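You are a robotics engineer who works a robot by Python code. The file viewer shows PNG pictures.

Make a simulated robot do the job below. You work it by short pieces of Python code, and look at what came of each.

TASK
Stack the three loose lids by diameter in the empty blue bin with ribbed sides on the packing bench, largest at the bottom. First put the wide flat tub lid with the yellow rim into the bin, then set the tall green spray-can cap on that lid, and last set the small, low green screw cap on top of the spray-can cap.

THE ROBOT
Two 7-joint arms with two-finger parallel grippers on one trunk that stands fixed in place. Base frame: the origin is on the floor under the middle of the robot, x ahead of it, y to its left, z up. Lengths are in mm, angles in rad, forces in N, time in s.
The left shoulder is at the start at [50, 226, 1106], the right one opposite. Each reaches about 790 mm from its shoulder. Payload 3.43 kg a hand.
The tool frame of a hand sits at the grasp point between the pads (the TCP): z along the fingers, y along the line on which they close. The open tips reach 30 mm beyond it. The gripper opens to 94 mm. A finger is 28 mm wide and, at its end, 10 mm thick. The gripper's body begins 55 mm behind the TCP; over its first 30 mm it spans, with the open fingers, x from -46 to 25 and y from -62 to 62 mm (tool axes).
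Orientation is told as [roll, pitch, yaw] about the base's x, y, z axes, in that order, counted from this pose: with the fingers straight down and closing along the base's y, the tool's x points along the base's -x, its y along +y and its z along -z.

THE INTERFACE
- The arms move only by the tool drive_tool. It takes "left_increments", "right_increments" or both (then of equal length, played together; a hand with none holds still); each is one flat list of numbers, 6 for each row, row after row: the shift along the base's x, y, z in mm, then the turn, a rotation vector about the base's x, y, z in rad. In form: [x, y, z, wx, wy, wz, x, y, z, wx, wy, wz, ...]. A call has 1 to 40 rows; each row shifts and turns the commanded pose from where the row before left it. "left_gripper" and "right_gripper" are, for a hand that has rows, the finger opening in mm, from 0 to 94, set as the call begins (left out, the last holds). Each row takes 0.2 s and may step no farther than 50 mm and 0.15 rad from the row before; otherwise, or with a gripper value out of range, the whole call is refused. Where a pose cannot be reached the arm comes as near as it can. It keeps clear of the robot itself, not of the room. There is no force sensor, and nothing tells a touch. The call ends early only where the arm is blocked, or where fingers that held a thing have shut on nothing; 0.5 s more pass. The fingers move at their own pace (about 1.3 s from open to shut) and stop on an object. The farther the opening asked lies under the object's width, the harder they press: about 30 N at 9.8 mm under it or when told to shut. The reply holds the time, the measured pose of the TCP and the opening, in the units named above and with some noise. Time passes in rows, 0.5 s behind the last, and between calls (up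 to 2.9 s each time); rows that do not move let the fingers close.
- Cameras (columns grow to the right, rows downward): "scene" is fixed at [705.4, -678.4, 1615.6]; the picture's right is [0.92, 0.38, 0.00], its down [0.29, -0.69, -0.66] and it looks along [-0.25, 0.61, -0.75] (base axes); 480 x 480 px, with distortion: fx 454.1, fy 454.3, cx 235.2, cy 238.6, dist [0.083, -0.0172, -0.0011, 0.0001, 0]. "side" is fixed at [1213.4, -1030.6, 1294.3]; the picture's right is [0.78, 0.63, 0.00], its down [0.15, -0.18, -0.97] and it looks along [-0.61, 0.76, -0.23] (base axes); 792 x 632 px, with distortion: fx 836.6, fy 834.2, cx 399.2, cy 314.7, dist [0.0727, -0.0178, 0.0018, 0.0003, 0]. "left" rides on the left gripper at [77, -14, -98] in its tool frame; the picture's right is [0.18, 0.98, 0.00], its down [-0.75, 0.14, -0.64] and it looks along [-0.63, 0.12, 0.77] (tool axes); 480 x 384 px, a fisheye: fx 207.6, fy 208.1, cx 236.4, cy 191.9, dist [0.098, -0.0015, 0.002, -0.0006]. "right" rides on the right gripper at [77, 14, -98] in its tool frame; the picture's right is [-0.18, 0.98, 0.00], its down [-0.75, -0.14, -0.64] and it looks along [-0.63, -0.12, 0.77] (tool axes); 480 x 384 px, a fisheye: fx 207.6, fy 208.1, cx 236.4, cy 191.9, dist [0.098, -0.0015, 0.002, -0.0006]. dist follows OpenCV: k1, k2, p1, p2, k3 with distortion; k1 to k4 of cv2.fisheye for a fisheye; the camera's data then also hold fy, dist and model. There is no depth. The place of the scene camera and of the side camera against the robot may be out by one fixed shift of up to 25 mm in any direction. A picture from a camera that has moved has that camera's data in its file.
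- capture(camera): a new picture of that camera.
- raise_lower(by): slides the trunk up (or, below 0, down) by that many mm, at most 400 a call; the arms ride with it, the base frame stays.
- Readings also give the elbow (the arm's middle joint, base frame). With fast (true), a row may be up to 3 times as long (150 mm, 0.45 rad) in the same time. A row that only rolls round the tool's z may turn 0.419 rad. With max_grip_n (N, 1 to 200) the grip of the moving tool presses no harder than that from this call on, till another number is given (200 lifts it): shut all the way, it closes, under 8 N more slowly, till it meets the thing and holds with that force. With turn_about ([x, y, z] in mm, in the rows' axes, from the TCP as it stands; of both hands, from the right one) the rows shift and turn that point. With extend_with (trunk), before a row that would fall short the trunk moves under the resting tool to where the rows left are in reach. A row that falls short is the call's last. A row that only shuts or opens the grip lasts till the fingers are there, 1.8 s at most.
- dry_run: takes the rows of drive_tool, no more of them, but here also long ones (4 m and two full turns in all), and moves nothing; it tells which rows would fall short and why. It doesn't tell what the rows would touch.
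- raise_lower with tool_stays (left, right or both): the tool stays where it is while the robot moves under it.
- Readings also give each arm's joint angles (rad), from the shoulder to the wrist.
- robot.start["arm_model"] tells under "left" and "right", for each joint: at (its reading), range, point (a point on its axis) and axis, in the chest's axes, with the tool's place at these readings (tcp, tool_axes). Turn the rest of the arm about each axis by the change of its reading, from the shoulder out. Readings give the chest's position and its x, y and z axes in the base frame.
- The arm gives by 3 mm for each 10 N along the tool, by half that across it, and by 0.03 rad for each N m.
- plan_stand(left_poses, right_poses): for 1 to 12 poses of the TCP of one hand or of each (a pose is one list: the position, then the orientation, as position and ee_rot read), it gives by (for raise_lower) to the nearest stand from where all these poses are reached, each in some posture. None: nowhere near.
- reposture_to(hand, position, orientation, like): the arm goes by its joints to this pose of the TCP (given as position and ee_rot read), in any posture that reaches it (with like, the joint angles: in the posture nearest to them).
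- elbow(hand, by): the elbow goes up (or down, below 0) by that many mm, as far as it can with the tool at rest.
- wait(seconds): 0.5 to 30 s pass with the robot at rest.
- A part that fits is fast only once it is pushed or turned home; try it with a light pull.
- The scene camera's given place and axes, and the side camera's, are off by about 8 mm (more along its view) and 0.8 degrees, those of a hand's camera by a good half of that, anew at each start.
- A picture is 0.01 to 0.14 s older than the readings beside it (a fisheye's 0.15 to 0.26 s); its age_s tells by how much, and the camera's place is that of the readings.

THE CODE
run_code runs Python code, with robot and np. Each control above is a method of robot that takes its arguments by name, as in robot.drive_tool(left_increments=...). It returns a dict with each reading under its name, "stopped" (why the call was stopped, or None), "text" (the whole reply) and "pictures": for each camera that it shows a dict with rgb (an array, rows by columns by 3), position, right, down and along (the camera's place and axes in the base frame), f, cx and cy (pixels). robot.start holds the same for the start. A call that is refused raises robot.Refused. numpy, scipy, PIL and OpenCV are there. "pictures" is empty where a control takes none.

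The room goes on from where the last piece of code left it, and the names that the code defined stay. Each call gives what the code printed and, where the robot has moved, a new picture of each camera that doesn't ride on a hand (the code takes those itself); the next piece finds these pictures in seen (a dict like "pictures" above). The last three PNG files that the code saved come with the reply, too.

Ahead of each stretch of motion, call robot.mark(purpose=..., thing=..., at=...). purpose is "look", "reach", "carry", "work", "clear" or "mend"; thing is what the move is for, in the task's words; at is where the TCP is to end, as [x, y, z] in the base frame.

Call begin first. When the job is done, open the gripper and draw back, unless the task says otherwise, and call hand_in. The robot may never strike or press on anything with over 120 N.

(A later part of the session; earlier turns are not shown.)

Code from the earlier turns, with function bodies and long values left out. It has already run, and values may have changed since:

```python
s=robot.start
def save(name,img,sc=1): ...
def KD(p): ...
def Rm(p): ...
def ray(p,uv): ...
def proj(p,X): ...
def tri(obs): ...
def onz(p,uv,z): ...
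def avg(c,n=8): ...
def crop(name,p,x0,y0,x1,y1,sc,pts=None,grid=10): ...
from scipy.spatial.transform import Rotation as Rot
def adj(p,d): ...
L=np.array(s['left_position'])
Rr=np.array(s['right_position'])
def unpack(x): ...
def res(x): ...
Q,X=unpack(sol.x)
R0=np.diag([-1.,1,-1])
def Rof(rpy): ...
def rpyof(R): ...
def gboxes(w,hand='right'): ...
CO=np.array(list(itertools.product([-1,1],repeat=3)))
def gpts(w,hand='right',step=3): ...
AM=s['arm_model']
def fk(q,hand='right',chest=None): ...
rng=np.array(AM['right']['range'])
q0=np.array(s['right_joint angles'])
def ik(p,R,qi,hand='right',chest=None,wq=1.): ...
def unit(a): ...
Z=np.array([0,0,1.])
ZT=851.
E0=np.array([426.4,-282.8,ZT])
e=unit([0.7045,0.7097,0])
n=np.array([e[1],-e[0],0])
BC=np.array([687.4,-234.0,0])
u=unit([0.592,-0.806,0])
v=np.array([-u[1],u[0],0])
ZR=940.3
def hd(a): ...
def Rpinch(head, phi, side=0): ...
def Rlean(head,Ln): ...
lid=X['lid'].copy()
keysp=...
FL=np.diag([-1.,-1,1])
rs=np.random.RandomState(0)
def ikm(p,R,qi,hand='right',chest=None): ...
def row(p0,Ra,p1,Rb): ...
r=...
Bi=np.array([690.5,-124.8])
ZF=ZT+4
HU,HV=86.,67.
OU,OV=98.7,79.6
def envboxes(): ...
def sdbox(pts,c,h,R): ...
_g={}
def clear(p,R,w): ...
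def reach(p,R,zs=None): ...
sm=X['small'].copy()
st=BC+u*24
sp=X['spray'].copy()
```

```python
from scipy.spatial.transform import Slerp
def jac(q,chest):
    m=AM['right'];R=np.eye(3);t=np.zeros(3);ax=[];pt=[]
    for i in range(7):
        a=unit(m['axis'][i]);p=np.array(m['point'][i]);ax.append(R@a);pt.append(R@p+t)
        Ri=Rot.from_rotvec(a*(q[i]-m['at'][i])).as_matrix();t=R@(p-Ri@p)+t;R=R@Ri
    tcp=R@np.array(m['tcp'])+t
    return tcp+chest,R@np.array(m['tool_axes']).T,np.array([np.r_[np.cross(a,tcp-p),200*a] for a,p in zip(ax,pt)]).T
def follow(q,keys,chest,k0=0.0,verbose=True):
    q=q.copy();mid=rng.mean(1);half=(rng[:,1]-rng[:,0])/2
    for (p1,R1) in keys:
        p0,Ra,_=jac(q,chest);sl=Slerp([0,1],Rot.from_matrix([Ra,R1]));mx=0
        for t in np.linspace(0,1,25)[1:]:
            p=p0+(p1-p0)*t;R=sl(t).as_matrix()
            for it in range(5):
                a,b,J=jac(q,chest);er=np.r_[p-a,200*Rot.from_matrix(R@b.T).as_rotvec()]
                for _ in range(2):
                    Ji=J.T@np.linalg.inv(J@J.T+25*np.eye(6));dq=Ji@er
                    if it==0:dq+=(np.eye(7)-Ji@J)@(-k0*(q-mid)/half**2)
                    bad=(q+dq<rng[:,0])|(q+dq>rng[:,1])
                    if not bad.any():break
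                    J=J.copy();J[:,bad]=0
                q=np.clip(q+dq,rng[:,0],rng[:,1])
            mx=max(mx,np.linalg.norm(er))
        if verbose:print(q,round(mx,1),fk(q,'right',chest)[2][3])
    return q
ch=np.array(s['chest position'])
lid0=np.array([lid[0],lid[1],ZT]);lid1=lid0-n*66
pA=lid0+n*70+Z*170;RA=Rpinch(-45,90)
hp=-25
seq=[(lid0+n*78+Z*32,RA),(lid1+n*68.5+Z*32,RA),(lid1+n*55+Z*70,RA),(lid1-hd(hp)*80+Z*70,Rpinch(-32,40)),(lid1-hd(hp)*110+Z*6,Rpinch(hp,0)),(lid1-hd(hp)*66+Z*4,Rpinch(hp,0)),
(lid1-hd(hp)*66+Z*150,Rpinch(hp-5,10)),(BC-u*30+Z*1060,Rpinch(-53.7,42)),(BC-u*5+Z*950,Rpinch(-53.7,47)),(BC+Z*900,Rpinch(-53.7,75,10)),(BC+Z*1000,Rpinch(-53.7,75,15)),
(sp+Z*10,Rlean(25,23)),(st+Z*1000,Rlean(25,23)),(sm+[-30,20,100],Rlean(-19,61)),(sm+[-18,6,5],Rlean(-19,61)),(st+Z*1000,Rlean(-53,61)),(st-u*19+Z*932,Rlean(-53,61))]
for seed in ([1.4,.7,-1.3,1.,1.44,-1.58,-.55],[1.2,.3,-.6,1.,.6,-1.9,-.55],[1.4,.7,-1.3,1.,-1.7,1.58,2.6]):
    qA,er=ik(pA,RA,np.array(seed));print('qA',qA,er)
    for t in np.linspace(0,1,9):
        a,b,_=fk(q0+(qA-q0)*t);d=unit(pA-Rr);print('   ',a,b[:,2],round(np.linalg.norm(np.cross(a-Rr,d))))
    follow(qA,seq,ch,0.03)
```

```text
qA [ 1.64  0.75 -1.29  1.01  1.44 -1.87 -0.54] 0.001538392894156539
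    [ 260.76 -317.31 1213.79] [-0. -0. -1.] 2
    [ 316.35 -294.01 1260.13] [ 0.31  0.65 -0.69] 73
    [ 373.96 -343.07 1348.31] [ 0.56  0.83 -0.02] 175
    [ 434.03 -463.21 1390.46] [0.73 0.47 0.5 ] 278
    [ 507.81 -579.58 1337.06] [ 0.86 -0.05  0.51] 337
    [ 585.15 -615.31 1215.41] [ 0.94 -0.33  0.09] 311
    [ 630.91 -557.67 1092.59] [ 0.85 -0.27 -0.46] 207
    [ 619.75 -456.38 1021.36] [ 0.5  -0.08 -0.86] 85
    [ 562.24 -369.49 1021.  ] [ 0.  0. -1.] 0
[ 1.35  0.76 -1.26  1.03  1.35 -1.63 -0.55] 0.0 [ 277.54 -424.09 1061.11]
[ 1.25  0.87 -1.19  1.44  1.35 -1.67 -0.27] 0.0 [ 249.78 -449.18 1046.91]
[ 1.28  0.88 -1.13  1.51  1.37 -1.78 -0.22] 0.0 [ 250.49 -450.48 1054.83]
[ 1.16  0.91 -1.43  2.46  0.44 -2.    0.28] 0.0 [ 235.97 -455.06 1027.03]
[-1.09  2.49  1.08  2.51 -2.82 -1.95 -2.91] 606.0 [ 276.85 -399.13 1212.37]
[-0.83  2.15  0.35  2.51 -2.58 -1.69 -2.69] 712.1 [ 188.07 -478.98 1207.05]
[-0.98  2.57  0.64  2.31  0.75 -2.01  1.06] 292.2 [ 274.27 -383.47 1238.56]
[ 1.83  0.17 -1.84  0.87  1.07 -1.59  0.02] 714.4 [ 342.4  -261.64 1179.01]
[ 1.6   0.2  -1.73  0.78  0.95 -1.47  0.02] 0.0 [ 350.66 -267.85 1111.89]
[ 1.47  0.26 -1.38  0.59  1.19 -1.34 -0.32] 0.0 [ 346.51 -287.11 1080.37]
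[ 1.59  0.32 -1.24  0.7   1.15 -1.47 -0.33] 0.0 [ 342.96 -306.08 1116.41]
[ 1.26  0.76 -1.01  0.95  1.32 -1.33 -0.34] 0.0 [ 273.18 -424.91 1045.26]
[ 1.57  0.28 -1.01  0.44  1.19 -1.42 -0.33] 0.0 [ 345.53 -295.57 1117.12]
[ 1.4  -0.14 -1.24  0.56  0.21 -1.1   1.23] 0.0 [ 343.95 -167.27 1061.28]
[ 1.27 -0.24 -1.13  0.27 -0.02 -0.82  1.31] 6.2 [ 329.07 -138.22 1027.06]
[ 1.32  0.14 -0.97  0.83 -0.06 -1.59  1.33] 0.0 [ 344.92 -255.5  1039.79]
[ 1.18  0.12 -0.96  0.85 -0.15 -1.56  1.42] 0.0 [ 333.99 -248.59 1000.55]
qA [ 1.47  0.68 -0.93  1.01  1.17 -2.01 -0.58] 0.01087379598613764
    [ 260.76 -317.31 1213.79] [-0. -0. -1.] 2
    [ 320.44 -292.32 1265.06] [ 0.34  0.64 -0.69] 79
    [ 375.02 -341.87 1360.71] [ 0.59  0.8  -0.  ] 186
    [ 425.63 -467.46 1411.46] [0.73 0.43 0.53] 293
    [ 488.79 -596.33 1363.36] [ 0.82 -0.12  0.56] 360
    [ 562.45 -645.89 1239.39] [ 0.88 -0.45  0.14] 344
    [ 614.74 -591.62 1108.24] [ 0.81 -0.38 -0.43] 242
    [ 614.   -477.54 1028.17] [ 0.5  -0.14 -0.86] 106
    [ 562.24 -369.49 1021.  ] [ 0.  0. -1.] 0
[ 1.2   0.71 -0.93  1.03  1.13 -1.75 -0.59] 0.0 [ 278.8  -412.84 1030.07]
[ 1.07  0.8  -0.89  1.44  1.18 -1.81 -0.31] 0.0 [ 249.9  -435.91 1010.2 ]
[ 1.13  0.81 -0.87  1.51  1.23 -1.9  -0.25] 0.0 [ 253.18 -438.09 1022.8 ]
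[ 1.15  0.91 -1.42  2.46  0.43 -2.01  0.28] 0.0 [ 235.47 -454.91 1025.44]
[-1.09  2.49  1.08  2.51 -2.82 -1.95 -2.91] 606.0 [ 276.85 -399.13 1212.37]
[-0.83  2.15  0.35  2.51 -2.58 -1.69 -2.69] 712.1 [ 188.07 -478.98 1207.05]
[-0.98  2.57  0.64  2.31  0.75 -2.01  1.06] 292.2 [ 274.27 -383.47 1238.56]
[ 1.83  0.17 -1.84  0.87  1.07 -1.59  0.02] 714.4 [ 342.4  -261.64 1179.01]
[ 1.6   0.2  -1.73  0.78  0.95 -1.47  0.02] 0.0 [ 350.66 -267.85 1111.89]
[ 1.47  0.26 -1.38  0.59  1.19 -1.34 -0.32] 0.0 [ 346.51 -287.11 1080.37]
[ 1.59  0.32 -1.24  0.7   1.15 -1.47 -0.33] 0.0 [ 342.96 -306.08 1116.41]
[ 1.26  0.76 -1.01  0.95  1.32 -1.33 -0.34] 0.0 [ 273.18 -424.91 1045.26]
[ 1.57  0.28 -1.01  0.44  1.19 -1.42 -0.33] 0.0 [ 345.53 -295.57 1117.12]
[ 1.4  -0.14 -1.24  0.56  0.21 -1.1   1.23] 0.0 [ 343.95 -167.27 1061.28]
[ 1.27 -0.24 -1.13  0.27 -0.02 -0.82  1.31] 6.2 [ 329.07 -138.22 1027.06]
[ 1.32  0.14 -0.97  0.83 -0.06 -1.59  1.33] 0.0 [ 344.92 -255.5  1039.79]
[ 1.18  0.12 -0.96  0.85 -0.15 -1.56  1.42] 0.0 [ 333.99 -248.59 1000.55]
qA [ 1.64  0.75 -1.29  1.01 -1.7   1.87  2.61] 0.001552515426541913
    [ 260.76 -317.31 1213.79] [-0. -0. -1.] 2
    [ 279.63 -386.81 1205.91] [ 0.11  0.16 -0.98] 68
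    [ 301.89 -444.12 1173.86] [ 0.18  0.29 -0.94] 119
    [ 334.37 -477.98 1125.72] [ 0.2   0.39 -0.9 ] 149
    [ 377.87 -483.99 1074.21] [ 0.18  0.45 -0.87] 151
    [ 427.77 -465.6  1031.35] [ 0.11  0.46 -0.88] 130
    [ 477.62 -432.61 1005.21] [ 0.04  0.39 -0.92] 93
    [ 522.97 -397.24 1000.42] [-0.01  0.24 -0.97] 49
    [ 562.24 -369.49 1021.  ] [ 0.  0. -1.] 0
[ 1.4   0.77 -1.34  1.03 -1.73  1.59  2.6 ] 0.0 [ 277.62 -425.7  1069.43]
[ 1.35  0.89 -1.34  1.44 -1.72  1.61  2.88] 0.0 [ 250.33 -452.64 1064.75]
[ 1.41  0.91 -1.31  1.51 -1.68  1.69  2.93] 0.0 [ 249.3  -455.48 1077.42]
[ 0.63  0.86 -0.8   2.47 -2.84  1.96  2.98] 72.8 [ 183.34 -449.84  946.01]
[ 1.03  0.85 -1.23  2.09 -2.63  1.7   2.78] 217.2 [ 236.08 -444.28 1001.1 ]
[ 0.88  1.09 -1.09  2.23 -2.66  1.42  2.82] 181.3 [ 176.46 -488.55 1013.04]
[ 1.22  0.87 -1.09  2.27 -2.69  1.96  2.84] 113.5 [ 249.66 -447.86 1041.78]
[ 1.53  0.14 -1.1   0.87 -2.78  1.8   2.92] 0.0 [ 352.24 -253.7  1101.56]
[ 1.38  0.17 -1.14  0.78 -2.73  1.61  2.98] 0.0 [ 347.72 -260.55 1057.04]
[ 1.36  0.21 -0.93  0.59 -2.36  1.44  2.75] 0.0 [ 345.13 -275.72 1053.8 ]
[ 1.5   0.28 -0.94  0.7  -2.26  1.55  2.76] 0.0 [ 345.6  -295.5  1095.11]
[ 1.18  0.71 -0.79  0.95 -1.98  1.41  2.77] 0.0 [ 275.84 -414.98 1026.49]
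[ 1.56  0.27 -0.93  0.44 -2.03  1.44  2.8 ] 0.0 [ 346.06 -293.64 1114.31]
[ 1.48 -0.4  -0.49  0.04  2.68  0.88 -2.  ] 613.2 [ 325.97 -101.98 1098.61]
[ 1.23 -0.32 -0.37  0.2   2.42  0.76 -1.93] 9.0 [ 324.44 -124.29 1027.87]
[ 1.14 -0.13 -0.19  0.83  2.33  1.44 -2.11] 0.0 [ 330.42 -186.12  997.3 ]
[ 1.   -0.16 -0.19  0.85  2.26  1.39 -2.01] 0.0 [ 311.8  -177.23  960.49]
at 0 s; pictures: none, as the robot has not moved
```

```python
def mkseq(hp,hr,hv=-45):
    c=lid1-hd(hr)*58.5   # rim point that is pinched
    RA=Rpinch(hv,90)
    return [(lid0+n*78+Z*32,RA),(lid1+n*68.5+Z*32,RA),(lid1+n*55+Z*70,RA),(c-hd(hp)*0+Z*70,Rpinch((hp*2+hv)/3,45)),(c-hd(hp)*50+Z*6,Rpinch(hp,0)),(c-hd(hp)*6+Z*4,Rpinch(hp,0)),
(c+Z*100,Rpinch(hp-5,10)),(BC-u*30+Z*1060,Rpinch(-53.7,42,15)),(BC-u*5+Z*950,Rpinch(-53.7,47,15)),(BC+Z*900,Rpinch(-53.7,75,15)),(BC+Z*1000,Rpinch(-53.7,75,15)),
(sp+Z*10,Rlean(25,23)),(st+Z*1000,Rlean(25,23)),(sm+[-50,20,100],Rlean(-19,61)),(sm+[-18,6,5],Rlean(-19,61)),(st+Z*1000,Rlean(-53,61)),(st-u*19+Z*932,Rlean(-53,61))]
for dz in (0,-90):
  for hp in (-10,0):
    print('=== branch1',hp,dz)
    qA,er=ik(pA,RA,np.array([1.4,.7,-1.3,1.,1.44,-1.58,-.55]),chest=ch+Z*dz)
    follow(qA,mkseq(hp,hp-15),ch+Z*dz,0.03)
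print('=== flipped, q6>0')
qA,er=ik(pA,RA@FL,np.array([1.4,.7,-1.3,1.,-1.7,1.58,-.55]))
for t in np.linspace(0,1,9):
    a,b,_=fk(q0+(qA-q0)*t);d=unit(pA-Rr);print('   ',a,b[:,2],round(np.linalg.norm(np.cross(a-Rr,d))))
follow(qA,[(p,R@FL) for p,R in mkseq(0,-15)],ch,0.03)
```

```text
=== branch1 -10 0
[ 1.35  0.76 -1.26  1.03  1.35 -1.63 -0.55] 0.0 [ 277.54 -424.09 1061.11]
[ 1.25  0.87 -1.19  1.44  1.35 -1.67 -0.27] 0.0 [ 249.78 -449.18 1046.91]
[ 1.28  0.88 -1.13  1.51  1.37 -1.78 -0.22] 0.0 [ 250.49 -450.48 1054.83]
[ 1.13  1.05 -1.32  2.43  0.54 -1.73  0.05] 0.0 [ 203.67 -481.23 1037.47]
[ 0.78  1.02 -1.91  2.3  -1.   -1.74  0.36] 23.7 [ 166.91 -476.87  975.67]
[ 0.73  1.03 -1.72  2.21 -0.92 -1.57  0.36] 0.0 [ 161.83 -478.29  973.91]
[ 0.84  1.06 -1.42  2.49 -0.44 -1.67  0.04] 8.1 [ 173.15 -484.07  997.32]
[ 1.39  0.3  -0.96  1.2   0.33 -1.7  -0.24] 0.0 [ 341.53 -301.53 1064.73]
[ 1.22  0.33 -0.96  1.13  0.32 -1.5  -0.19] 0.0 [ 327.87 -310.44 1015.56]
[ 1.26  0.25 -0.75  0.74  0.66 -1.45 -0.4 ] 0.0 [ 336.58 -289.96 1027.36]
[ 1.44  0.23 -0.73  0.7   0.68 -1.61 -0.43] 0.0 [ 347.23 -283.91 1081.59]
[ 1.08  0.61 -0.48  0.95  0.92 -1.53 -0.44] 0.0 [ 282.22 -393.88 1001.79]
[ 1.51  0.22 -0.61  0.44  0.8  -1.5  -0.38] 0.0 [ 348.23 -283.6  1104.13]
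[ 1.23 -0.12 -0.89  0.79 -0.11 -1.23  1.1 ] 0.0 [ 335.7  -176.73 1017.02]
[ 1.25 -0.27 -0.87  0.24 -0.26 -0.81  1.26] 5.9 [ 326.82 -132.98 1025.26]
[ 1.24  0.08 -0.72  0.83 -0.3  -1.57  1.23] 0.0 [ 341.04 -237.96 1020.28]
[ 1.11  0.06 -0.74  0.85 -0.36 -1.53  1.33] 0.0 [ 327.71 -232.42  983.19]
=== branch1 0 0
[ 1.35  0.76 -1.26  1.03  1.35 -1.63 -0.55] 0.0 [ 277.54 -424.09 1061.11]
[ 1.25  0.87 -1.19  1.44  1.35 -1.67 -0.27] 0.0 [ 249.78 -449.18 1046.91]
[ 1.28  0.88 -1.13  1.51  1.37 -1.78 -0.22] 0.0 [ 250.49 -450.48 1054.83]
[ 1.08  1.16 -1.27  2.47  0.54 -1.58 -0.06] 0.0 [ 174.12 -498.82 1044.85]
[ 1.3   1.03 -2.54  2.31 -1.01 -1.73  0.64] 65.0 [ 203.85 -482.97 1044.8 ]
[ 1.2   1.08 -2.28  2.22 -0.95 -1.53  0.61] 0.0 [ 189.32 -489.27 1036.75]
[ 1.55  1.14 -2.28  2.42 -0.54 -1.47  0.45] 33.9 [ 188.6  -498.02 1089.15]
[ 1.72  0.4  -1.57  1.2   0.83 -1.51  0.04] 0.0 [ 333.45 -326.92 1149.39]
[ 1.5   0.42 -1.51  1.13  0.74 -1.36  0.05] 0.0 [ 333.82 -333.53 1086.05]
[ 1.4   0.34 -1.23  0.74  1.08 -1.32 -0.29] 0.0 [ 338.47 -311.97 1063.07]
[ 1.55  0.31 -1.14  0.7   1.06 -1.5  -0.34] 0.0 [ 343.89 -303.23 1108.92]
[ 1.22  0.74 -0.9   0.95  1.25 -1.37 -0.36] 0.0 [ 274.25 -420.72 1036.35]
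[ 1.56  0.27 -0.93  0.44  1.11 -1.44 -0.34] 0.0 [ 346.04 -293.72 1114.31]
[ 1.33 -0.06 -1.17  0.79  0.13 -1.23  1.23] 0.0 [ 344.39 -192.18 1041.42]
[ 1.29 -0.24 -1.29  0.24  0.13 -0.81  1.34] 5.9 [ 329.53 -136.24 1031.1 ]
[ 1.37  0.18 -1.12  0.83  0.08 -1.59  1.4 ] 0.0 [ 346.8  -263.46 1053.55]
[ 1.23  0.15 -1.1   0.85 -0.02 -1.56  1.48] 0.0 [ 337.55 -256.2  1012.79]
=== branch1 -10 -90
[ 1.53  0.75 -1.26  1.01  1.39 -1.79 -0.55] 0.0 [ 283.43 -422.1  1012.04]
[ 1.43  0.86 -1.17  1.43  1.44 -1.85 -0.26] 0.0 [ 259.34 -447.    994.27]
[ 1.47  0.85 -1.1   1.45  1.45 -1.95 -0.21] 0.0 [ 263.66 -443.48 1003.5 ]
[ 1.39  1.03 -1.19  2.44  0.87 -1.87 -0.01] 0.0 [ 219.76 -478.82  991.16]
[ 1.18  0.71 -2.32  2.06 -0.93 -2.01  0.56] 124.6 [ 266.26 -414.01  911.27]
[ 1.28  1.09 -2.07  2.47 -0.66 -1.71  0.33] 0.0 [ 196.68 -488.69  961.63]
[ 1.82  0.53 -2.02  2.09  0.44 -2.01  0.46] 125.8 [ 313.79 -365.85 1074.74]
[ 1.87  0.33 -1.52  1.05  0.91 -1.57 -0.12] 0.0 [ 329.42 -308.11 1102.47]
[ 1.64  0.4  -1.46  1.1   0.82 -1.47 -0.06] 0.0 [ 335.07 -329.27 1038.7 ]
[ 1.55  0.32 -1.2   0.71  1.11 -1.47 -0.32] 0.0 [ 342.96 -306.85 1017.47]
[ 1.76  0.18 -1.11  0.42  1.06 -1.58 -0.48] 0.0 [ 344.2  -264.11 1080.1 ]
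[ 1.39  0.72 -0.87  0.92  1.22 -1.55 -0.34] 0.0 [ 286.66 -415.67  984.76]
[ 1.77  0.17 -0.9   0.2   1.08 -1.51 -0.42] 7.7 [ 342.21 -264.52 1088.38]
[ 1.5  -0.07 -1.14  0.78  0.25 -1.31  1.13] 0.0 [ 350.64 -190.07 1001.09]
[ 1.39 -0.17 -1.13  0.45  0.13 -1.02  1.17] 0.0 [ 341.87 -158.76  969.93]
[ 1.5   0.13 -1.    0.78  0.04 -1.65  1.24] 0.0 [ 352.28 -251.55 1005.43]
[ 1.34  0.15 -0.99  0.9  -0.04 -1.67  1.32] 0.0 [ 346.38 -256.33  957.14]
=== branch1 0 -90
[ 1.53  0.75 -1.26  1.01  1.39 -1.79 -0.55] 0.0 [ 283.43 -422.1  1012.04]
[ 1.43  0.86 -1.17  1.43  1.44 -1.85 -0.26] 0.0 [ 259.34 -447.    994.27]
[ 1.47  0.85 -1.1   1.45  1.45 -1.95 -0.21] 0.0 [ 263.66 -443.48 1003.5 ]
[ 1.34  1.14 -1.14  2.47  0.89 -1.73 -0.14] 0.0 [ 189.46 -496.98  991.18]
[ 1.29  0.98 -2.5   2.05 -1.24 -1.81  0.78] 131.7 [ 217.29 -473.02  949.83]
[ 1.43  1.27 -2.25  2.48 -0.8  -1.4   0.43] 0.0 [ 150.55 -513.71  988.45]
[ 1.75  0.91 -2.51  2.07 -0.73 -1.54  0.78] 154.6 [ 244.   -460.9  1034.99]
[ 1.97  0.33 -1.71  1.05  1.07 -1.5  -0.07] 0.0 [ 321.41 -307.04 1125.76]
[ 1.73  0.41 -1.63  1.1   0.95 -1.4  -0.01] 0.0 [ 332.21 -329.77 1060.89]
[ 1.6   0.34 -1.35  0.71  1.24 -1.42 -0.3 ] 0.0 [ 341.73 -310.21 1028.98]
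[ 1.78  0.19 -1.23  0.42  1.18 -1.56 -0.47] 0.0 [ 342.92 -266.06 1084.64]
[ 1.44  0.74 -1.    0.92  1.32 -1.51 -0.33] 0.0 [ 283.4  -421.11  995.2 ]
[ 1.78  0.18 -1.    0.2   1.17 -1.5  -0.42] 7.7 [ 341.95 -265.13 1089.13]
[ 1.53 -0.05 -1.23  0.78  0.33 -1.3   1.16] 0.0 [ 351.33 -193.46 1009.47]
[ 1.4  -0.16 -1.21  0.45  0.2  -1.02  1.2 ] 0.0 [ 342.73 -160.24  973.37]
[ 1.53  0.15 -1.07  0.78  0.11 -1.64  1.26] 0.0 [ 352.12 -255.04 1011.42]
[ 1.37  0.16 -1.05  0.9   0.02 -1.67  1.35] 0.0 [ 347.15 -260.18  963.44]
=== flipped, q6>0
    [ 260.76 -317.31 1213.79] [-0. -0. -1.] 2
    [ 279.67 -386.81 1205.93] [ 0.11  0.16 -0.98] 68
    [ 301.99 -444.15 1173.87] [ 0.18  0.29 -0.94] 119
    [ 334.52 -478.07 1125.7 ] [ 0.2   0.39 -0.9 ] 149
    [ 378.05 -484.1  1074.14] [ 0.18  0.45 -0.87] 151
    [ 427.93 -465.73 1031.23] [ 0.11  0.46 -0.88] 130
    [ 477.73 -432.71 1005.09] [ 0.04  0.39 -0.92] 93
    [ 523.02 -397.31 1000.35] [-0.01  0.24 -0.97] 49
    [ 562.24 -369.49 1021.  ] [ 0.  0. -1.] 0
[ 1.4   0.77 -1.35  1.03 -1.73  1.59 -0.55] 0.0 [ 277.76 -425.66 1070.1 ]
[ 1.36  0.89 -1.35  1.44 -1.71  1.6  -0.26] 0.0 [ 250.53 -452.75 1066.39]
[ 1.42  0.91 -1.33  1.51 -1.67  1.68 -0.21] 0.0 [ 249.34 -455.71 1079.67]
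[ 1.27  1.17 -1.48  2.47 -2.57  1.54  0.  ] 0.0 [ 179.24 -500.47 1067.18]
[ 1.61  0.28 -2.36  2.07 -2.59  1.96  0.96] 172.8 [ 345.01 -298.71 1102.67]
[ 1.69  0.39 -2.35  2.31 -2.69  2.01  0.91] 139.9 [ 334.56 -331.33 1125.74]
[ 1.9   0.47 -2.4   2.26 -2.71  1.86  0.79] 104.0 [ 315.49 -354.18 1180.88]
[ 1.91  0.37 -1.91  1.2  -2.07  1.36  0.14] 0.0 [ 324.76 -319.18 1196.38]
[ 1.7   0.39 -1.9   1.13 -2.14  1.21  0.18] 0.0 [ 335.1  -327.   1136.67]
[ 1.55  0.36 -1.65  0.74 -1.72  1.18 -0.24] 0.0 [ 340.28 -315.9  1097.54]
[ 1.71  0.34 -1.6   0.7  -1.68  1.35 -0.3 ] 0.0 [ 339.56 -309.78 1144.38]
[ 1.48  0.81 -1.48  0.95 -1.51  1.17 -0.33] 0.0 [ 271.91 -434.37 1086.27]
[ 1.67  0.31 -1.46  0.43 -1.53  1.33 -0.32] 0.0 [ 342.88 -301.15 1135.66]
[ 1.57 -0.03 -1.77  0.79 -2.5   1.13  1.48] 0.0 [ 351.9  -198.4  1102.76]
[ 1.36 -0.23 -1.78  0.28 -2.58  0.8   1.43] 6.4 [ 333.19 -141.06 1039.76]
[ 1.6   0.21 -1.71  0.83 -2.53  1.5   1.62] 0.0 [ 349.99 -272.62 1112.09]
[ 1.49  0.19 -1.73  0.85 -2.59  1.49  1.74] 0.0 [ 349.55 -266.65 1077.03]
at 0 s; pictures: none, as the robot has not moved
```

```python
for z in (851,1000): print('box',onz(Q['right'],[(111,143),(78,219),(35,104)],z))
RA=Rlean(-45.2,12);pA=lid0+n*40+Z*170
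qA,er=ik(pA,RA,np.array([1.5,.9,-1.4,1.,-1.7,1.58,-2.1]));print(qA,er)
def lin(qa,qb,w=94):
    pa=fk(qa)[0];pb=fk(qb)[0]
    for t in np.linspace(0,1,11):
        a,b,pp=fk(qa+(qb-qa)*t);d=unit(pb-pa);print('   ',a,b[:,2],round(np.linalg.norm(np.cross(a-pa,d))),pp[3],clear(a,b,w))
lin(q0,qA)
qB=follow(qA,[(lid0+n*70+Z*34,RA),(lid1+n*60+Z*34,RA),(lid1+n*60+Z*110,Rlean(-45,20))],ch,0.0)
for hp in (-35,):
    RP=Rpinch(hp,10);pP=lid1-hd(hp)*95+Z*90
    qP,er=ikm(pP,RP,np.array([0,.2,-.6,2,-1.3,-1.4,-.26]));print('qP',qP,er)
    lin(qB,qP,40)
    c=lid1-hd(hp)*58.5
    follow(qP,[(c-hd(hp)*45+Z*6,Rpinch(hp,0))]+mkseq(hp,hp)[5:],ch,0.0)
```

```text
box [[ 338.2  -661.27  851.  ]
 [ 585.91 -994.67  851.  ]
 [ 164.25 -840.31  851.  ]]
box [[ 288.26 -543.29 1000.  ]
 [ 455.77 -768.75 1000.  ]
 [ 170.63 -664.36 1000.  ]]
[ 1.67  0.87 -1.39  1.39 -1.76  1.78 -1.87] 0.0038673219043204076
    [ 260.76 -317.31 1213.79] [-0. -0. -1.] 0 [  35.95 -469.77 1289.98] ((385.1, 'wu-1', 'tip1'), (335.9, 'tip-1'))
    [ 273.34 -368.6  1202.94] [ 0.08  0.1  -0.99] 50 [  21.24 -493.51 1251.79] ((375.4, 'wu-1', 'tip1'), (316.1, 'tip-1'))
    [ 287.64 -411.96 1179.43] [ 0.14  0.19 -0.97] 91 [  18.24 -511.93 1210.93] ((365.1, 'wv-1', 'tip1'), (285.8, 'tip-1'))
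    [ 307.1  -442.68 1146.4 ] [ 0.17  0.26 -0.95] 121 [  27.2  -524.52 1170.94] ((347.6, 'wv-1', 'tip1'), (249.1, 'tip-1'))
    [ 333.27 -458.11 1108.84] [ 0.18  0.31 -0.93] 137 [  47.31 -530.98 1135.31] ((317.5, 'wv-1', 'tip1'), (209.2, 'tip-1'))
    [ 365.55 -458.04 1072.16] [ 0.16  0.33 -0.93] 137 [  76.76 -531.17 1107.15] ((276.7, 'wv-1', 'tip1'), (171.8, 'tip-1'))
    [ 401.75 -444.63 1041.03] [ 0.13  0.32 -0.94] 124 [ 112.91 -525.19 1088.87] ((229.2, 'wv-1', 'tip1'), (141.9, 'tip-1'))
    [ 439.12 -421.99 1018.66] [ 0.1   0.27 -0.96] 100 [ 152.56 -513.3  1082.  ] ((179.7, 'wv-1', 'tip1'), (122.3, 'tip-1'))
    [ 475.43 -395.23 1006.96] [ 0.09  0.18 -0.98] 70 [ 192.26 -495.96 1087.03] ((132.9, 'wv-1', 'tip1'), (115.1, 'tip-1'))
    [ 509.5  -369.38 1007.23] [ 0.1   0.04 -0.99] 37 [ 228.62 -473.74 1103.47] ((93.6, 'wv-1', 'tip1'), (120.5, 'tip-1'))
    [ 540.95 -348.35 1021.  ] [ 0.15 -0.15 -0.98] 0 [ 258.64 -447.32 1129.87] ((70.3, 'wv-1', 'tip1'), (138.3, 'tip1'))
[ 1.44  0.87 -1.47  1.3  -1.85  1.48 -1.91] 0.0 [ 259.25 -446.51 1078.99]
[ 1.42  0.94 -1.47  1.64 -1.87  1.54 -1.65] 0.0 [ 242.46 -461.4  1078.02]
[ 1.56  0.95 -1.44  1.74 -1.91  1.68 -1.61] 0.0 [ 242.43 -463.03 1105.35]
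qP [-0.09  0.1  -0.57  2.4  -1.17 -1.41 -0.75] 0.028467649655319234
    [ 508.3  -315.95  961.  ] [ 0.24 -0.24 -0.94] 0 [ 242.43 -463.03 1105.35] ((80.4, 'wv-1', 'tip1'), (77.9, 'tip1'))
    [ 510.46 -199.    921.14] [ 0.31  0.14 -0.94] 97 [ 258.84 -445.92 1071.83] ((28.2, 'wu-1', 'tip1'), (31.3, 'tip-1'))
    [485.1  -86.21 911.74] [ 0.28  0.52 -0.81] 167 [ 267.45 -427.38 1033.47] ((82.9, 'wu-1', 'box'), (90.3, 'fing-1'))
    [447.11   4.2  936.35] [ 0.21  0.82 -0.53] 211 [ 267.19 -407.57  992.27] ((149.2, 'wv-1', 'box'), (150.6, 'box'))
    [413.99  58.48 987.2 ] [ 0.19  0.97 -0.15] 242 [ 257.5  -386.63  950.44] ((171.3, 'wv-1', 'wrist'), (172.8, 'wrist'))
    [ 398.67   70.33 1046.64] [0.26 0.94 0.24] 265 [ 238.39 -364.74  910.24] ((191.6, 'wu-1', 'wrist'), (181.7, 'wrist'))
    [ 404.09   42.11 1092.8 ] [0.43 0.73 0.54] 273 [ 210.41 -342.04  873.88] ((227.6, 'wv-1', 'wrist'), (194.7, 'wrist'))
    [ 421.95  -16.18 1107.23] [0.66 0.4  0.64] 253 [ 174.6  -318.71  843.36] ((222.2, 'wv-1', 'rail'), (225.7, 'wrist'))
    [ 436.01  -89.62 1081.58] [0.85 0.02 0.53] 196 [ 132.48 -294.89  820.39] ((188.8, 'wv-1', 'fing1'), (206.4, 'rail'))
    [ 428.67 -161.96 1020.7 ] [ 0.92 -0.32  0.22] 106 [  85.9  -270.75  806.24] ((119.4, 'wu-1', 'tip1'), (155.1, 'tip1'))
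    [ 387.91 -219.18  940.99] [ 0.81 -0.56 -0.17] 0 [  36.97 -246.43  801.74] ((146.6, 'wv-1', 'tip-1'), (72.0, 'tip1'))
[-0.23  0.23 -0.63  2.12 -1.45 -1.3  -0.23] 0.0 [  -2.08 -287.14  811.13]
[-0.16  0.26 -0.56  2.07 -1.36 -1.24 -0.23] 0.0 [  19.43 -295.87  810.07]
[ 0.03  0.07 -0.49  2.31 -1.12 -1.46 -0.78] 0.0 [  76.3  -240.79  802.45]
[ 1.12 -0.24  0.01  1.2  -0.66 -1.59 -0.85] 0.0 [ 323.58 -156.46  995.29]
[ 0.97 -0.2   0.06  1.13 -0.6  -1.42 -0.79] 0.0 [ 306.6  -170.03  954.01]
[ 1.17 -0.13  0.32  0.74 -0.36 -1.51 -0.79] 0.0 [ 335.04 -196.04 1006.44]
[ 1.37 -0.12  0.31  0.7  -0.37 -1.66 -0.79] 0.0 [ 349.05 -198.96 1063.45]
[ 1.11  0.1   0.6   0.95 -0.19 -1.72 -0.93] 0.0 [ 326.61 -269.17  987.62]
[ 1.5  -0.01  0.49  0.44 -0.28 -1.56 -0.61] 0.0 [ 353.22 -235.8  1101.12]
[ 1.07 -0.39 -0.13  0.79 -0.78 -1.09  0.78] 0.0 [ 303.6  -108.82  988.73]
[ 1.24 -0.34 -0.19  0.17 -0.89 -0.74  1.21] 5.2 [ 324.54 -122.12 1031.21]
[ 1.13 -0.18 -0.06  0.83 -0.95 -1.4   0.99] 0.0 [ 327.47 -171.05  996.55]
[ 0.99 -0.2  -0.09  0.85 -0.98 -1.35  1.1 ] 0.0 [ 309.08 -165.45  960.19]
at 0 s; pictures: none, as the robot has not moved
```

```python
from scipy.optimize import minimize
crop('a.png',Q['right'],0,80,130,240,6)
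RH=Rpinch(-40,42);pH=lid0+n*45+Z*110
qH,er=ikm(pH,RH,np.array([.6,.1,-.5,1.8,-.3,-1.6,-.4]));print('qH',qH,er,fk(qH)[2][3])
lin(q0,qH)
def cost(qT,det=False):
    T=[fk(q0+(qT-q0)*t) for t in np.linspace(0,1,9)]
    ps=np.array([t[0] for t in T]+[pH]);Rs=Rot.from_matrix([t[1] for t in T]+[RH])
    ln=np.linalg.norm(np.diff(ps,axis=0),axis=1).sum();rl=(Rs[1:]*Rs[:-1].inv()).magnitude().sum()
    a,b=ps[0],ps[-2];t=np.clip((ps[:-1]-a)@(b-a)/((b-a)@(b-a)),0,1);dev=np.linalg.norm(ps[:-1]-a-t[:,None]*(b-a),axis=1).max()
    pen=10*max(0,dev-170)+10*max(0,1010-ps[:-1,2].min())+10*max(0,min(a[2],b[2])-35-ps[:-1,2].min())
    if det:return ln,rl,dev
    return ln+100*rl+pen+15*((qT-qH)**2).sum()
bn=[(0,2),(-.3,1.2),(-1.8,.8),(.5,2.3),(-1.6,1.2),(-1.8,-.5),(-1.8,1)]
best=[]
for i in range(4):
    x0=np.array([rs.uniform(*b) for b in bn]) if i else np.clip(qH,*np.array(bn).T)
    r=minimize(cost,x0,bounds=bn,method='L-BFGS-B',options=dict(maxfun=700));best.append((r.fun,r.x));print(r.fun,r.x,cost(r.x,True))
qT=min(best,key=lambda b:b[0])[1];lin(q0,qT)
```

```text
qH [ 0.61  0.07  0.05  1.86 -0.43 -1.73 -1.18] 0.017347978184923705 [ 239.51 -250.45  869.07]
    [ 260.76 -317.31 1213.79] [-0. -0. -1.] 0 [  35.95 -469.77 1289.98] ((385.1, 'wu-1', 'tip1'), (335.9, 'tip-1'))
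    [ 313.59 -294.4  1215.98] [ 0.27  0.43 -0.86] 45 [  39.6  -503.43 1234.8 ] ((352.0, 'wv-1', 'tip-1'), (314.7, 'tip-1'))
    [ 360.63 -286.23 1249.91] [ 0.48  0.73 -0.49] 100 [  49.61 -524.46 1174.7 ] ((324.5, 'wu-1', 'tip-1'), (336.2, 'tip-1'))
    [ 398.42 -307.66 1296.08] [ 0.61  0.79 -0.01] 154 [  65.84 -531.89 1112.93] ((341.4, 'wu-1', 'tip-1'), (383.6, 'carr-1'))
    [ 428.33 -359.62 1329.88] [0.67 0.61 0.42] 202 [  87.59 -525.36 1052.77] ((378.9, 'wv-1', 'fing-1'), (347.7, 'wrist'))
    [ 454.85 -428.79 1330.92] [0.69 0.25 0.68] 241 [ 113.63 -505.17  997.34] ((381.5, 'wv-1', 'body'), (295.8, 'wrist'))
    [ 482.28 -492.42 1290.32] [ 0.69 -0.17  0.7 ] 262 [ 142.25 -472.24  949.44] ((344.8, 'wv-1', 'wrist'), (258.3, 'wrist'))
    [ 511.37 -526.51 1213.56] [ 0.7  -0.52  0.49] 254 [ 171.41 -428.07  911.35] ((296.0, 'wv-1', 'wrist'), (214.5, 'wrist'))
    [ 537.58 -514.38 1118.06] [ 0.7  -0.7   0.11] 205 [ 198.85 -374.69  884.75] ((227.4, 'wv-1', 'box'), (197.8, 'wrist'))
    [ 551.96 -452.51 1026.87] [ 0.67 -0.67 -0.31] 117 [ 222.28 -314.56  870.59] ((151.0, 'wv-1', 'box'), (111.3, 'tip1'))
    [ 544.5  -351.88  960.99] [ 0.57 -0.48 -0.67] 0 [ 239.51 -250.45  869.07] ((88.5, 'wv-1', 'box'), (47.6, 'tip1'))
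1004.3490962338702 [ 0.35  1.16 -0.61  2.12 -0.64 -0.84 -1.29] (np.float64(443.7682924184776), np.float64(5.211064158029629), np.float64(77.87816982510351))
995.645013546615 [ 0.24  1.14 -0.56  2.12 -0.93 -0.82 -1.08] (np.float64(430.76703820117837), np.float64(5.2258677577047505), np.float64(61.13473687325745))
1189.7383463980273 [ 1.1   1.03 -1.21  1.97  0.   -1.08 -0.06] (np.float64(578.8287283607257), np.float64(5.413615203623848), np.float64(122.45428662327565))
1082.0298072746448 [ 0.5   0.83 -0.62  1.91 -0.66 -0.85 -1.74] (np.float64(519.656969754546), np.float64(5.29428335269742), np.float64(88.51837597590075))
    [ 260.76 -317.31 1213.79] [-0. -0. -1.] 0 [  35.95 -469.77 1289.98] ((385.1, 'wu-1', 'tip1'), (335.9, 'tip-1'))
    [ 306.94 -309.35 1185.59] [ 0.14  0.23 -0.96] 11 [  40.3  -488.71 1262.39] ((332.2, 'wv-1', 'tip1'), (293.4, 'tip-1'))
    [ 351.75 -301.65 1164.45] [ 0.29  0.43 -0.86] 25 [  45.23 -504.47 1232.85] ((291.5, 'wu-1', 'tip1'), (259.8, 'tip-1'))
    [ 393.72 -296.33 1148.52] [ 0.43  0.57 -0.7 ] 38 [  50.69 -516.8  1201.75] ((253.6, 'wv-1', 'tip-1'), (235.8, 'tip-1'))
    [ 431.45 -294.55 1135.51] [ 0.57  0.65 -0.51] 51 [  56.64 -525.53 1169.5 ] ((210.8, 'wu-1', 'tip-1'), (219.2, 'tip-1'))
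    [ 463.65 -296.49 1123.12] [ 0.69  0.66 -0.31] 59 [  63.01 -530.53 1136.51] ((175.2, 'wu-1', 'tip-1'), (208.7, 'tip-1'))
    [ 489.22 -301.52 1109.31] [ 0.79  0.6  -0.12] 61 [  69.73 -531.73 1103.24] ((148.9, 'wv-1', 'tip-1'), (201.8, 'fing-1'))
    [ 507.26 -308.38 1092.56] [0.87 0.49 0.05] 58 [  76.72 -529.12 1070.13] ((131.1, 'wv-1', 'tip-1'), (184.2, 'wrist'))
    [ 517.07 -315.48 1072.01] [0.92 0.34 0.18] 46 [  83.86 -522.75 1037.62] ((119.5, 'wv-1', 'tip-1'), (139.9, 'wrist'))
    [ 518.18 -321.1  1047.5 ] [0.95 0.16 0.26] 27 [  91.06 -512.71 1006.13] ((111.0, 'wv-1', 'tip-1'), (109.8, 'wrist'))
    [ 510.36 -323.68 1019.54] [ 0.95 -0.04  0.3 ] 0 [  98.21 -499.17  976.07] ((104.3, 'wv-1', 'tip-1'), (77.3, 'wrist'))
at 0 s; pictures: a.png
```

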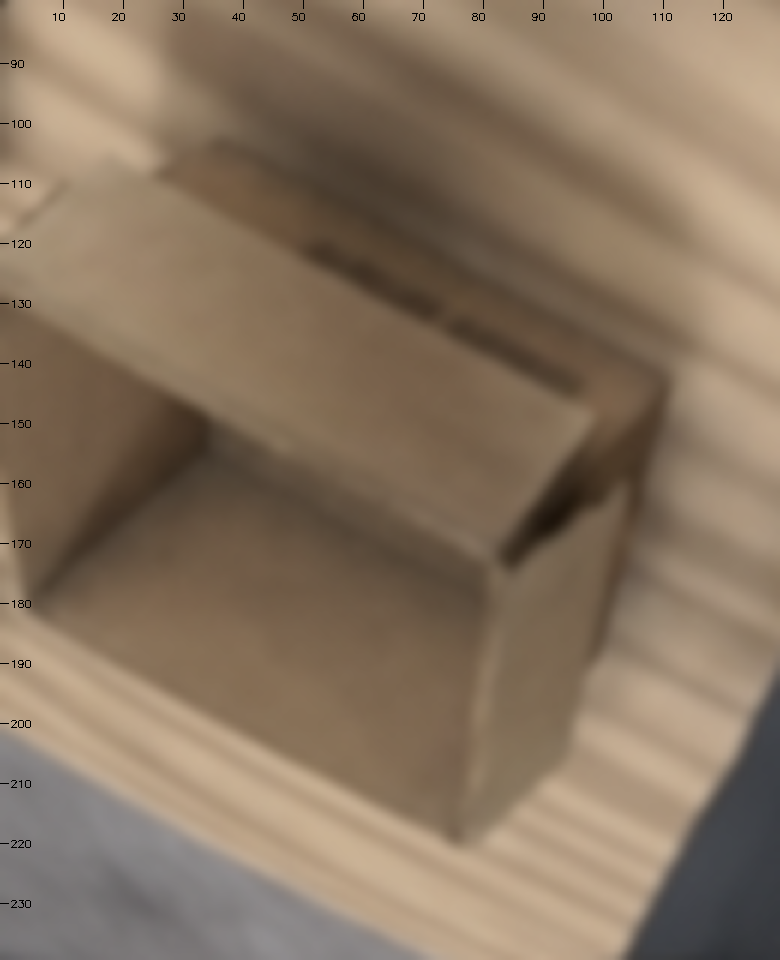

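```python
def tipedge(R,w): return R@np.array([0,w/2+10,30.])
def seq2(hp):
    RH=Rpinch(-40,42);c=lid1-hd(hp)*58.5
    return [(lid0+n*72+Z*25-tipedge(RH,30),RH),(lid0+n*72+Z*2-tipedge(RH,30),RH),(lid1+n*64+Z*2-tipedge(RH,30),RH),(lid1+n*64+Z*20-tipedge(RH,30),RH),(c-hd(hp)*10+Z*55,Rpinch(hp,20)),(c-hd(hp)*42+Z*6,Rpinch(hp,0))]+mkseq(hp,hp)[5:11]
for h_,ph,seed in [(-10,0,[.3,.6,-.4,2.1,-.8,-1,-.8]),(-20,10,[.3,.6,-.4,2.1,-.8,-1,-.8]),(-25,20,[.5,.6,-.5,2.1,-.5,-1,-.8]),(-20,10,[.3,.3,-.2,2.1,-.8,-1,-.8]),(-10,20,[.3,.5,-.2,2.1,-.8,-1,-.8])]:
    R=Rpinch(h_,ph);p=np.array([505,-310,1000.]);qT,er=ik(p,R,np.array(seed));print('##',h_,ph,qT,np.array(cost(qT,True)))
    follow(qT,seq2(-30),ch,0.0)
```

```text
## -10 0 [ 0.11  0.72 -0.2   2.25 -0.32 -0.92 -0.61] [502.9    5.39 110.68]
[ 0.58  0.48 -0.27  1.77 -0.05 -1.67 -0.73] 0.0 [ 214.69 -364.2   889.4 ]
[ 0.54  0.48 -0.28  1.75 -0.06 -1.61 -0.71] 0.0 [ 205.12 -363.33  881.85]
[ 0.44  0.44 -0.34  1.99 -0.15 -1.79 -0.64] 0.0 [ 183.9  -351.49  862.06]
[ 0.48  0.44 -0.34  2.   -0.13 -1.83 -0.67] 0.0 [ 193.49 -351.2   867.48]
[ 0.16  0.54 -0.7   2.4  -0.67 -1.72 -0.48] 0.0 [ 105.98 -372.27  843.45]
[ 0.02  0.58 -0.94  2.17 -1.23 -1.59 -0.11] 0.0 [  64.86 -382.17  843.36]
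[ 0.07  0.61 -0.88  2.12 -1.14 -1.52 -0.08] 0.0 [  79.13 -389.75  849.25]
[ 0.24  0.49 -0.73  2.37 -0.85 -1.76 -0.54] 0.0 [ 129.28 -359.21  842.69]
[ 1.16 -0.02 -0.32  1.2  -0.32 -1.7  -0.65] 0.0 [ 334.47 -215.65 1000.57]
[ 1.    0.02 -0.28  1.13 -0.28 -1.51 -0.59] 0.0 [ 314.35 -227.3   956.31]
[ 1.16  0.01 -0.04  0.74 -0.01 -1.54 -0.65] 0.0 [ 334.97 -230.36 1001.24]
[ 1.35  0.01 -0.04  0.7  -0.01 -1.69 -0.66] 0.0 [ 349.78 -229.94 1058.95]
## -20 10 [ 0.26  0.56 -0.24  2.27 -0.28 -1.28 -0.8 ] [568.58   5.38 141.55]
[ 0.56  0.4  -0.19  1.77 -0.13 -1.66 -0.83] 0.0 [ 215.5  -341.75  877.37]
[ 0.52  0.39 -0.19  1.75 -0.14 -1.61 -0.8 ] 0.0 [ 205.24 -340.8   869.76]
[ 0.41  0.35 -0.26  1.99 -0.23 -1.77 -0.74] 0.0 [ 180.42 -326.33  849.03]
[ 0.45  0.35 -0.26  2.   -0.22 -1.82 -0.77] 0.0 [ 190.69 -326.14  854.49]
[ 0.08  0.45 -0.61  2.4  -0.72 -1.65 -0.57] 0.0 [  87.27 -349.    828.67]
[-0.08  0.52 -0.83  2.17 -1.28 -1.48 -0.14] 0.0 [  41.11 -365.9   834.08]
[-0.02  0.54 -0.77  2.12 -1.19 -1.43 -0.12] 0.0 [  57.62 -372.99  837.83]
[ 0.16  0.4  -0.65  2.37 -0.91 -1.67 -0.61] 0.0 [ 110.63 -335.87  827.47]
[ 1.14 -0.07 -0.24  1.2  -0.41 -1.68 -0.71] 0.0 [ 332.1  -200.85  996.98]
[ 0.98 -0.04 -0.19  1.13 -0.36 -1.49 -0.64] 0.0 [ 312.31 -212.88  953.48]
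[ 1.16 -0.03  0.05  0.74 -0.1  -1.53 -0.69] 0.0 [ 334.92 -221.31 1001.3 ]
[ 1.35 -0.02  0.05  0.7  -0.1  -1.69 -0.7 ] 0.0 [ 349.73 -221.78 1059.  ]
## -25 20 [ 0.42  0.54 -0.29  2.24 -0.18 -1.57 -0.82] [635.81   5.36 171.41]
[ 0.57  0.43 -0.23  1.77 -0.09 -1.67 -0.79] 0.0 [ 215.08 -351.8   882.35]
[ 0.53  0.43 -0.23  1.75 -0.11 -1.61 -0.76] 0.0 [ 205.09 -350.88  874.76]
[ 0.42  0.39 -0.3   1.99 -0.2  -1.78 -0.7 ] 0.0 [ 181.87 -337.62  854.41]
[ 0.46  0.39 -0.29  2.   -0.18 -1.82 -0.72] 0.0 [ 191.86 -337.38  859.86]
[ 0.11  0.49 -0.65  2.4  -0.69 -1.68 -0.53] 0.0 [  95.5  -359.71  834.89]
[-0.04  0.55 -0.88  2.17 -1.25 -1.53 -0.13] 0.0 [  51.59 -373.53  837.99]
[ 0.02  0.57 -0.82  2.12 -1.17 -1.47 -0.1 ] 0.0 [  67.11 -380.84  842.72]
[ 0.2   0.44 -0.68  2.37 -0.88 -1.71 -0.58] 0.0 [ 118.86 -346.6   833.87]
[ 1.15 -0.05 -0.27  1.2  -0.37 -1.69 -0.68] 0.0 [ 333.18 -207.41  998.38]
[ 0.99 -0.01 -0.23  1.13 -0.33 -1.5  -0.62] 0.0 [ 313.21 -219.27  954.54]
[ 1.16 -0.01  0.01  0.74 -0.06 -1.54 -0.67] 0.0 [ 334.94 -225.28 1001.16]
[ 1.35 -0.01  0.01  0.7  -0.06 -1.69 -0.68] 0.0 [ 349.77 -225.36 1058.88]
## -20 10 [ 0.23  0.4  -0.14  2.27 -0.3  -1.23 -0.97] [575.43   5.4  141.38]
[ 0.54  0.27 -0.07  1.77 -0.24 -1.64 -0.96] 0.0 [ 217.71 -306.79  864.59]
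[ 0.5   0.26 -0.07  1.75 -0.25 -1.58 -0.93] 0.0 [ 206.71 -305.71  856.91]
[ 0.38  0.2  -0.16  1.99 -0.35 -1.72 -0.89] 0.0 [ 176.64 -286.71  835.35]
[ 0.42  0.2  -0.15  2.   -0.35 -1.77 -0.91] 0.0 [ 187.61 -286.68  840.81]
[-0.02  0.3  -0.5   2.4  -0.78 -1.53 -0.7 ] 0.0 [  60.73 -308.55  812.03]
[-0.2   0.4  -0.69  2.17 -1.35 -1.32 -0.19] 0.0 [   6.58 -334.96  823.51]
[-0.14  0.42 -0.62  2.12 -1.26 -1.27 -0.18] 0.0 [  26.45 -341.3   823.71]
[ 0.06  0.26 -0.54  2.37 -0.98 -1.53 -0.72] 0.0 [  83.65 -295.31  810.52]
[ 1.13 -0.16 -0.11  1.2  -0.54 -1.64 -0.78] 0.0 [ 328.07 -178.53  994.46]
[ 0.97 -0.12 -0.06  1.13 -0.48 -1.46 -0.72] 0.0 [ 309.36 -191.25  952.1 ]
[ 1.16 -0.08  0.19  0.74 -0.24 -1.52 -0.74] 0.0 [ 334.94 -208.28 1003.  ]
[ 1.36 -0.07  0.18  0.7  -0.24 -1.68 -0.75] 0.0 [ 349.48 -210.02 1060.47]
## -10 20 [ 0.3   0.61 -0.11  2.27  0.13 -1.34 -0.99] [640.12   5.47 164.45]
[ 0.57  0.42 -0.21  1.77 -0.11 -1.66 -0.8 ] 0.0 [ 215.23 -347.79  880.29]
[ 0.52  0.42 -0.22  1.75 -0.12 -1.61 -0.78] 0.0 [ 205.13 -346.86  872.69]
[ 0.41  0.37 -0.28  1.99 -0.21 -1.77 -0.72] 0.0 [ 181.27 -333.12  852.18]
[ 0.45  0.37 -0.28  2.   -0.2  -1.82 -0.74] 0.0 [ 191.38 -332.91  857.64]
[ 0.1   0.47 -0.64  2.4  -0.7  -1.67 -0.55] 0.0 [  92.19 -355.5   832.34]
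[-0.05  0.54 -0.86  2.17 -1.26 -1.51 -0.14] 0.0 [  47.38 -370.55  836.39]
[ 0.    0.56 -0.8   2.12 -1.17 -1.45 -0.11] 0.0 [  63.3  -377.78  840.73]
[ 0.18  0.43 -0.67  2.37 -0.89 -1.7  -0.59] 0.0 [ 115.56 -342.38  831.23]
[ 1.14 -0.06 -0.26  1.2  -0.39 -1.68 -0.69] 0.0 [ 332.75 -204.79  997.78]
[ 0.99 -0.02 -0.22  1.13 -0.34 -1.5  -0.63] 0.0 [ 312.85 -216.71  954.08]
[ 1.16 -0.02  0.03  0.74 -0.08 -1.53 -0.68] 0.0 [ 334.93 -223.68 1001.2 ]
[ 1.35 -0.02  0.03  0.7  -0.08 -1.69 -0.69] 0.0 [ 349.75 -223.92 1058.91]
at 0 s; pictures: none, as the robot has not moved
```

```python
R=Rpinch(-20,10);p=np.array([500,-305,1005.]);qT,er=ik(p,R,np.array([.3,.3,-.2,2.1,-.8,-1,-.8]));lin(q0,qT)
fl=lambda a:[float(x) for x in np.ravel(a)]
robot.mark(purpose='reach',thing='wide flat tub lid with the yellow rim',at=[559,-367,892])
r=robot.reposture_to(hand='right',position=fl(p),orientation=fl(rpyof(R)),like=fl(qT));print(r['text'])
SN=[]
def snap():
    d={c:avg(c,6) for c in ['scene','side','right']}
    r=robot.capture(camera='left');d['left']=r['pictures']['left'];d['r']=r
    SN.append(d);return d
d=snap();print(d['r'].keys());save('r.png',d['right']['rgb'],2)
```

```text
[ 260.76 -317.31 1213.79] [-0. -0. -1.] 0 [  35.95 -469.77 1289.98] ((385.1, 'wu-1', 'tip1'), (335.9, 'tip-1'))
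    [ 303.19 -290.88 1190.55] [ 0.16  0.37 -0.92] 27 [  43.26 -499.37 1243.3 ] ((343.1, 'wv-1', 'tip1'), (294.5, 'tip-1'))
    [ 342.25 -265.46 1189.16] [ 0.29  0.67 -0.68] 60 [  52.   -519.82 1192.14] ((297.8, 'wu-1', 'tip-1'), (281.4, 'tip-1'))
    [ 377.94 -252.01 1202.83] [ 0.42  0.84 -0.34] 92 [  61.95 -530.39 1138.26] ((272.0, 'wu-1', 'tip-1'), (292.6, 'tip-1'))
    [ 410.69 -256.18 1220.33] [0.53 0.85 0.02] 118 [  72.79 -530.72 1083.49] ((270.7, 'wv-1', 'tip-1'), (307.8, 'carr-1'))
    [ 440.86 -276.86 1229.34] [0.64 0.7  0.32] 135 [  84.19 -520.78 1029.73] ((280.4, 'wv-1', 'fing-1'), (262.9, 'wrist'))
    [ 468.04 -306.65 1220.03] [0.74 0.44 0.51] 141 [  95.73 -500.89  978.8 ] ((266.3, 'wv-1', 'box'), (223.9, 'wrist'))
    [ 490.66 -334.22 1187.97] [0.84 0.14 0.53] 134 [ 106.97 -471.73  932.44] ((237.6, 'wv-1', 'box'), (185.4, 'wrist'))
    [ 505.92 -347.85 1135.37] [ 0.91 -0.12  0.39] 110 [ 117.45 -434.28  892.23] ((196.5, 'wv-1', 'box'), (161.7, 'wrist'))
    [ 510.23 -338.99 1070.44] [ 0.95 -0.29  0.14] 65 [ 126.72 -389.82  859.53] ((133.3, 'wv-1', 'tip1'), (148.2, 'carr1'))
    [ 500. -305. 1005.] [ 0.93 -0.34 -0.17] 0 [ 134.33 -339.87  835.44] ((92.9, 'wv-1', 'tip1'), (92.7, 'tip1'))
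time: 4.8
left_position: [346.2, -10.5, 1235.4]
left_ee_rot: [0.001, 0.0, 0.0]
left_opening: 93.9
left_joint angles: [2.206, 0.131, -1.299, 1.328, -0.984, 2.009, -1.721]
left_elbow: [291.4, 246.9, 1290.9]
right_position: [500.2, -305.3, 1004.7]
right_ee_rot: [-1.399, 0.0, 1.221]
right_opening: 93.9
right_joint angles: [0.84, 1.11, -1.023, 2.292, -0.122, -1.449, -0.127]
right_elbow: [170.5, -490.0, 1013.1]
trunk travel left (down, up): [-133.0, 134.0]
chest position: [-1.2, -2.4, 1105.1]
chest axes: [[1.0, 0.0, 0.0001], [0.0, 1.0, -0.0001], [-0.0001, 0.0001, 1.0]]
dict_keys(['stopped', 'text', 'taken', 'pictures'])
at 5 s; pictures: scene, side, r.png
```

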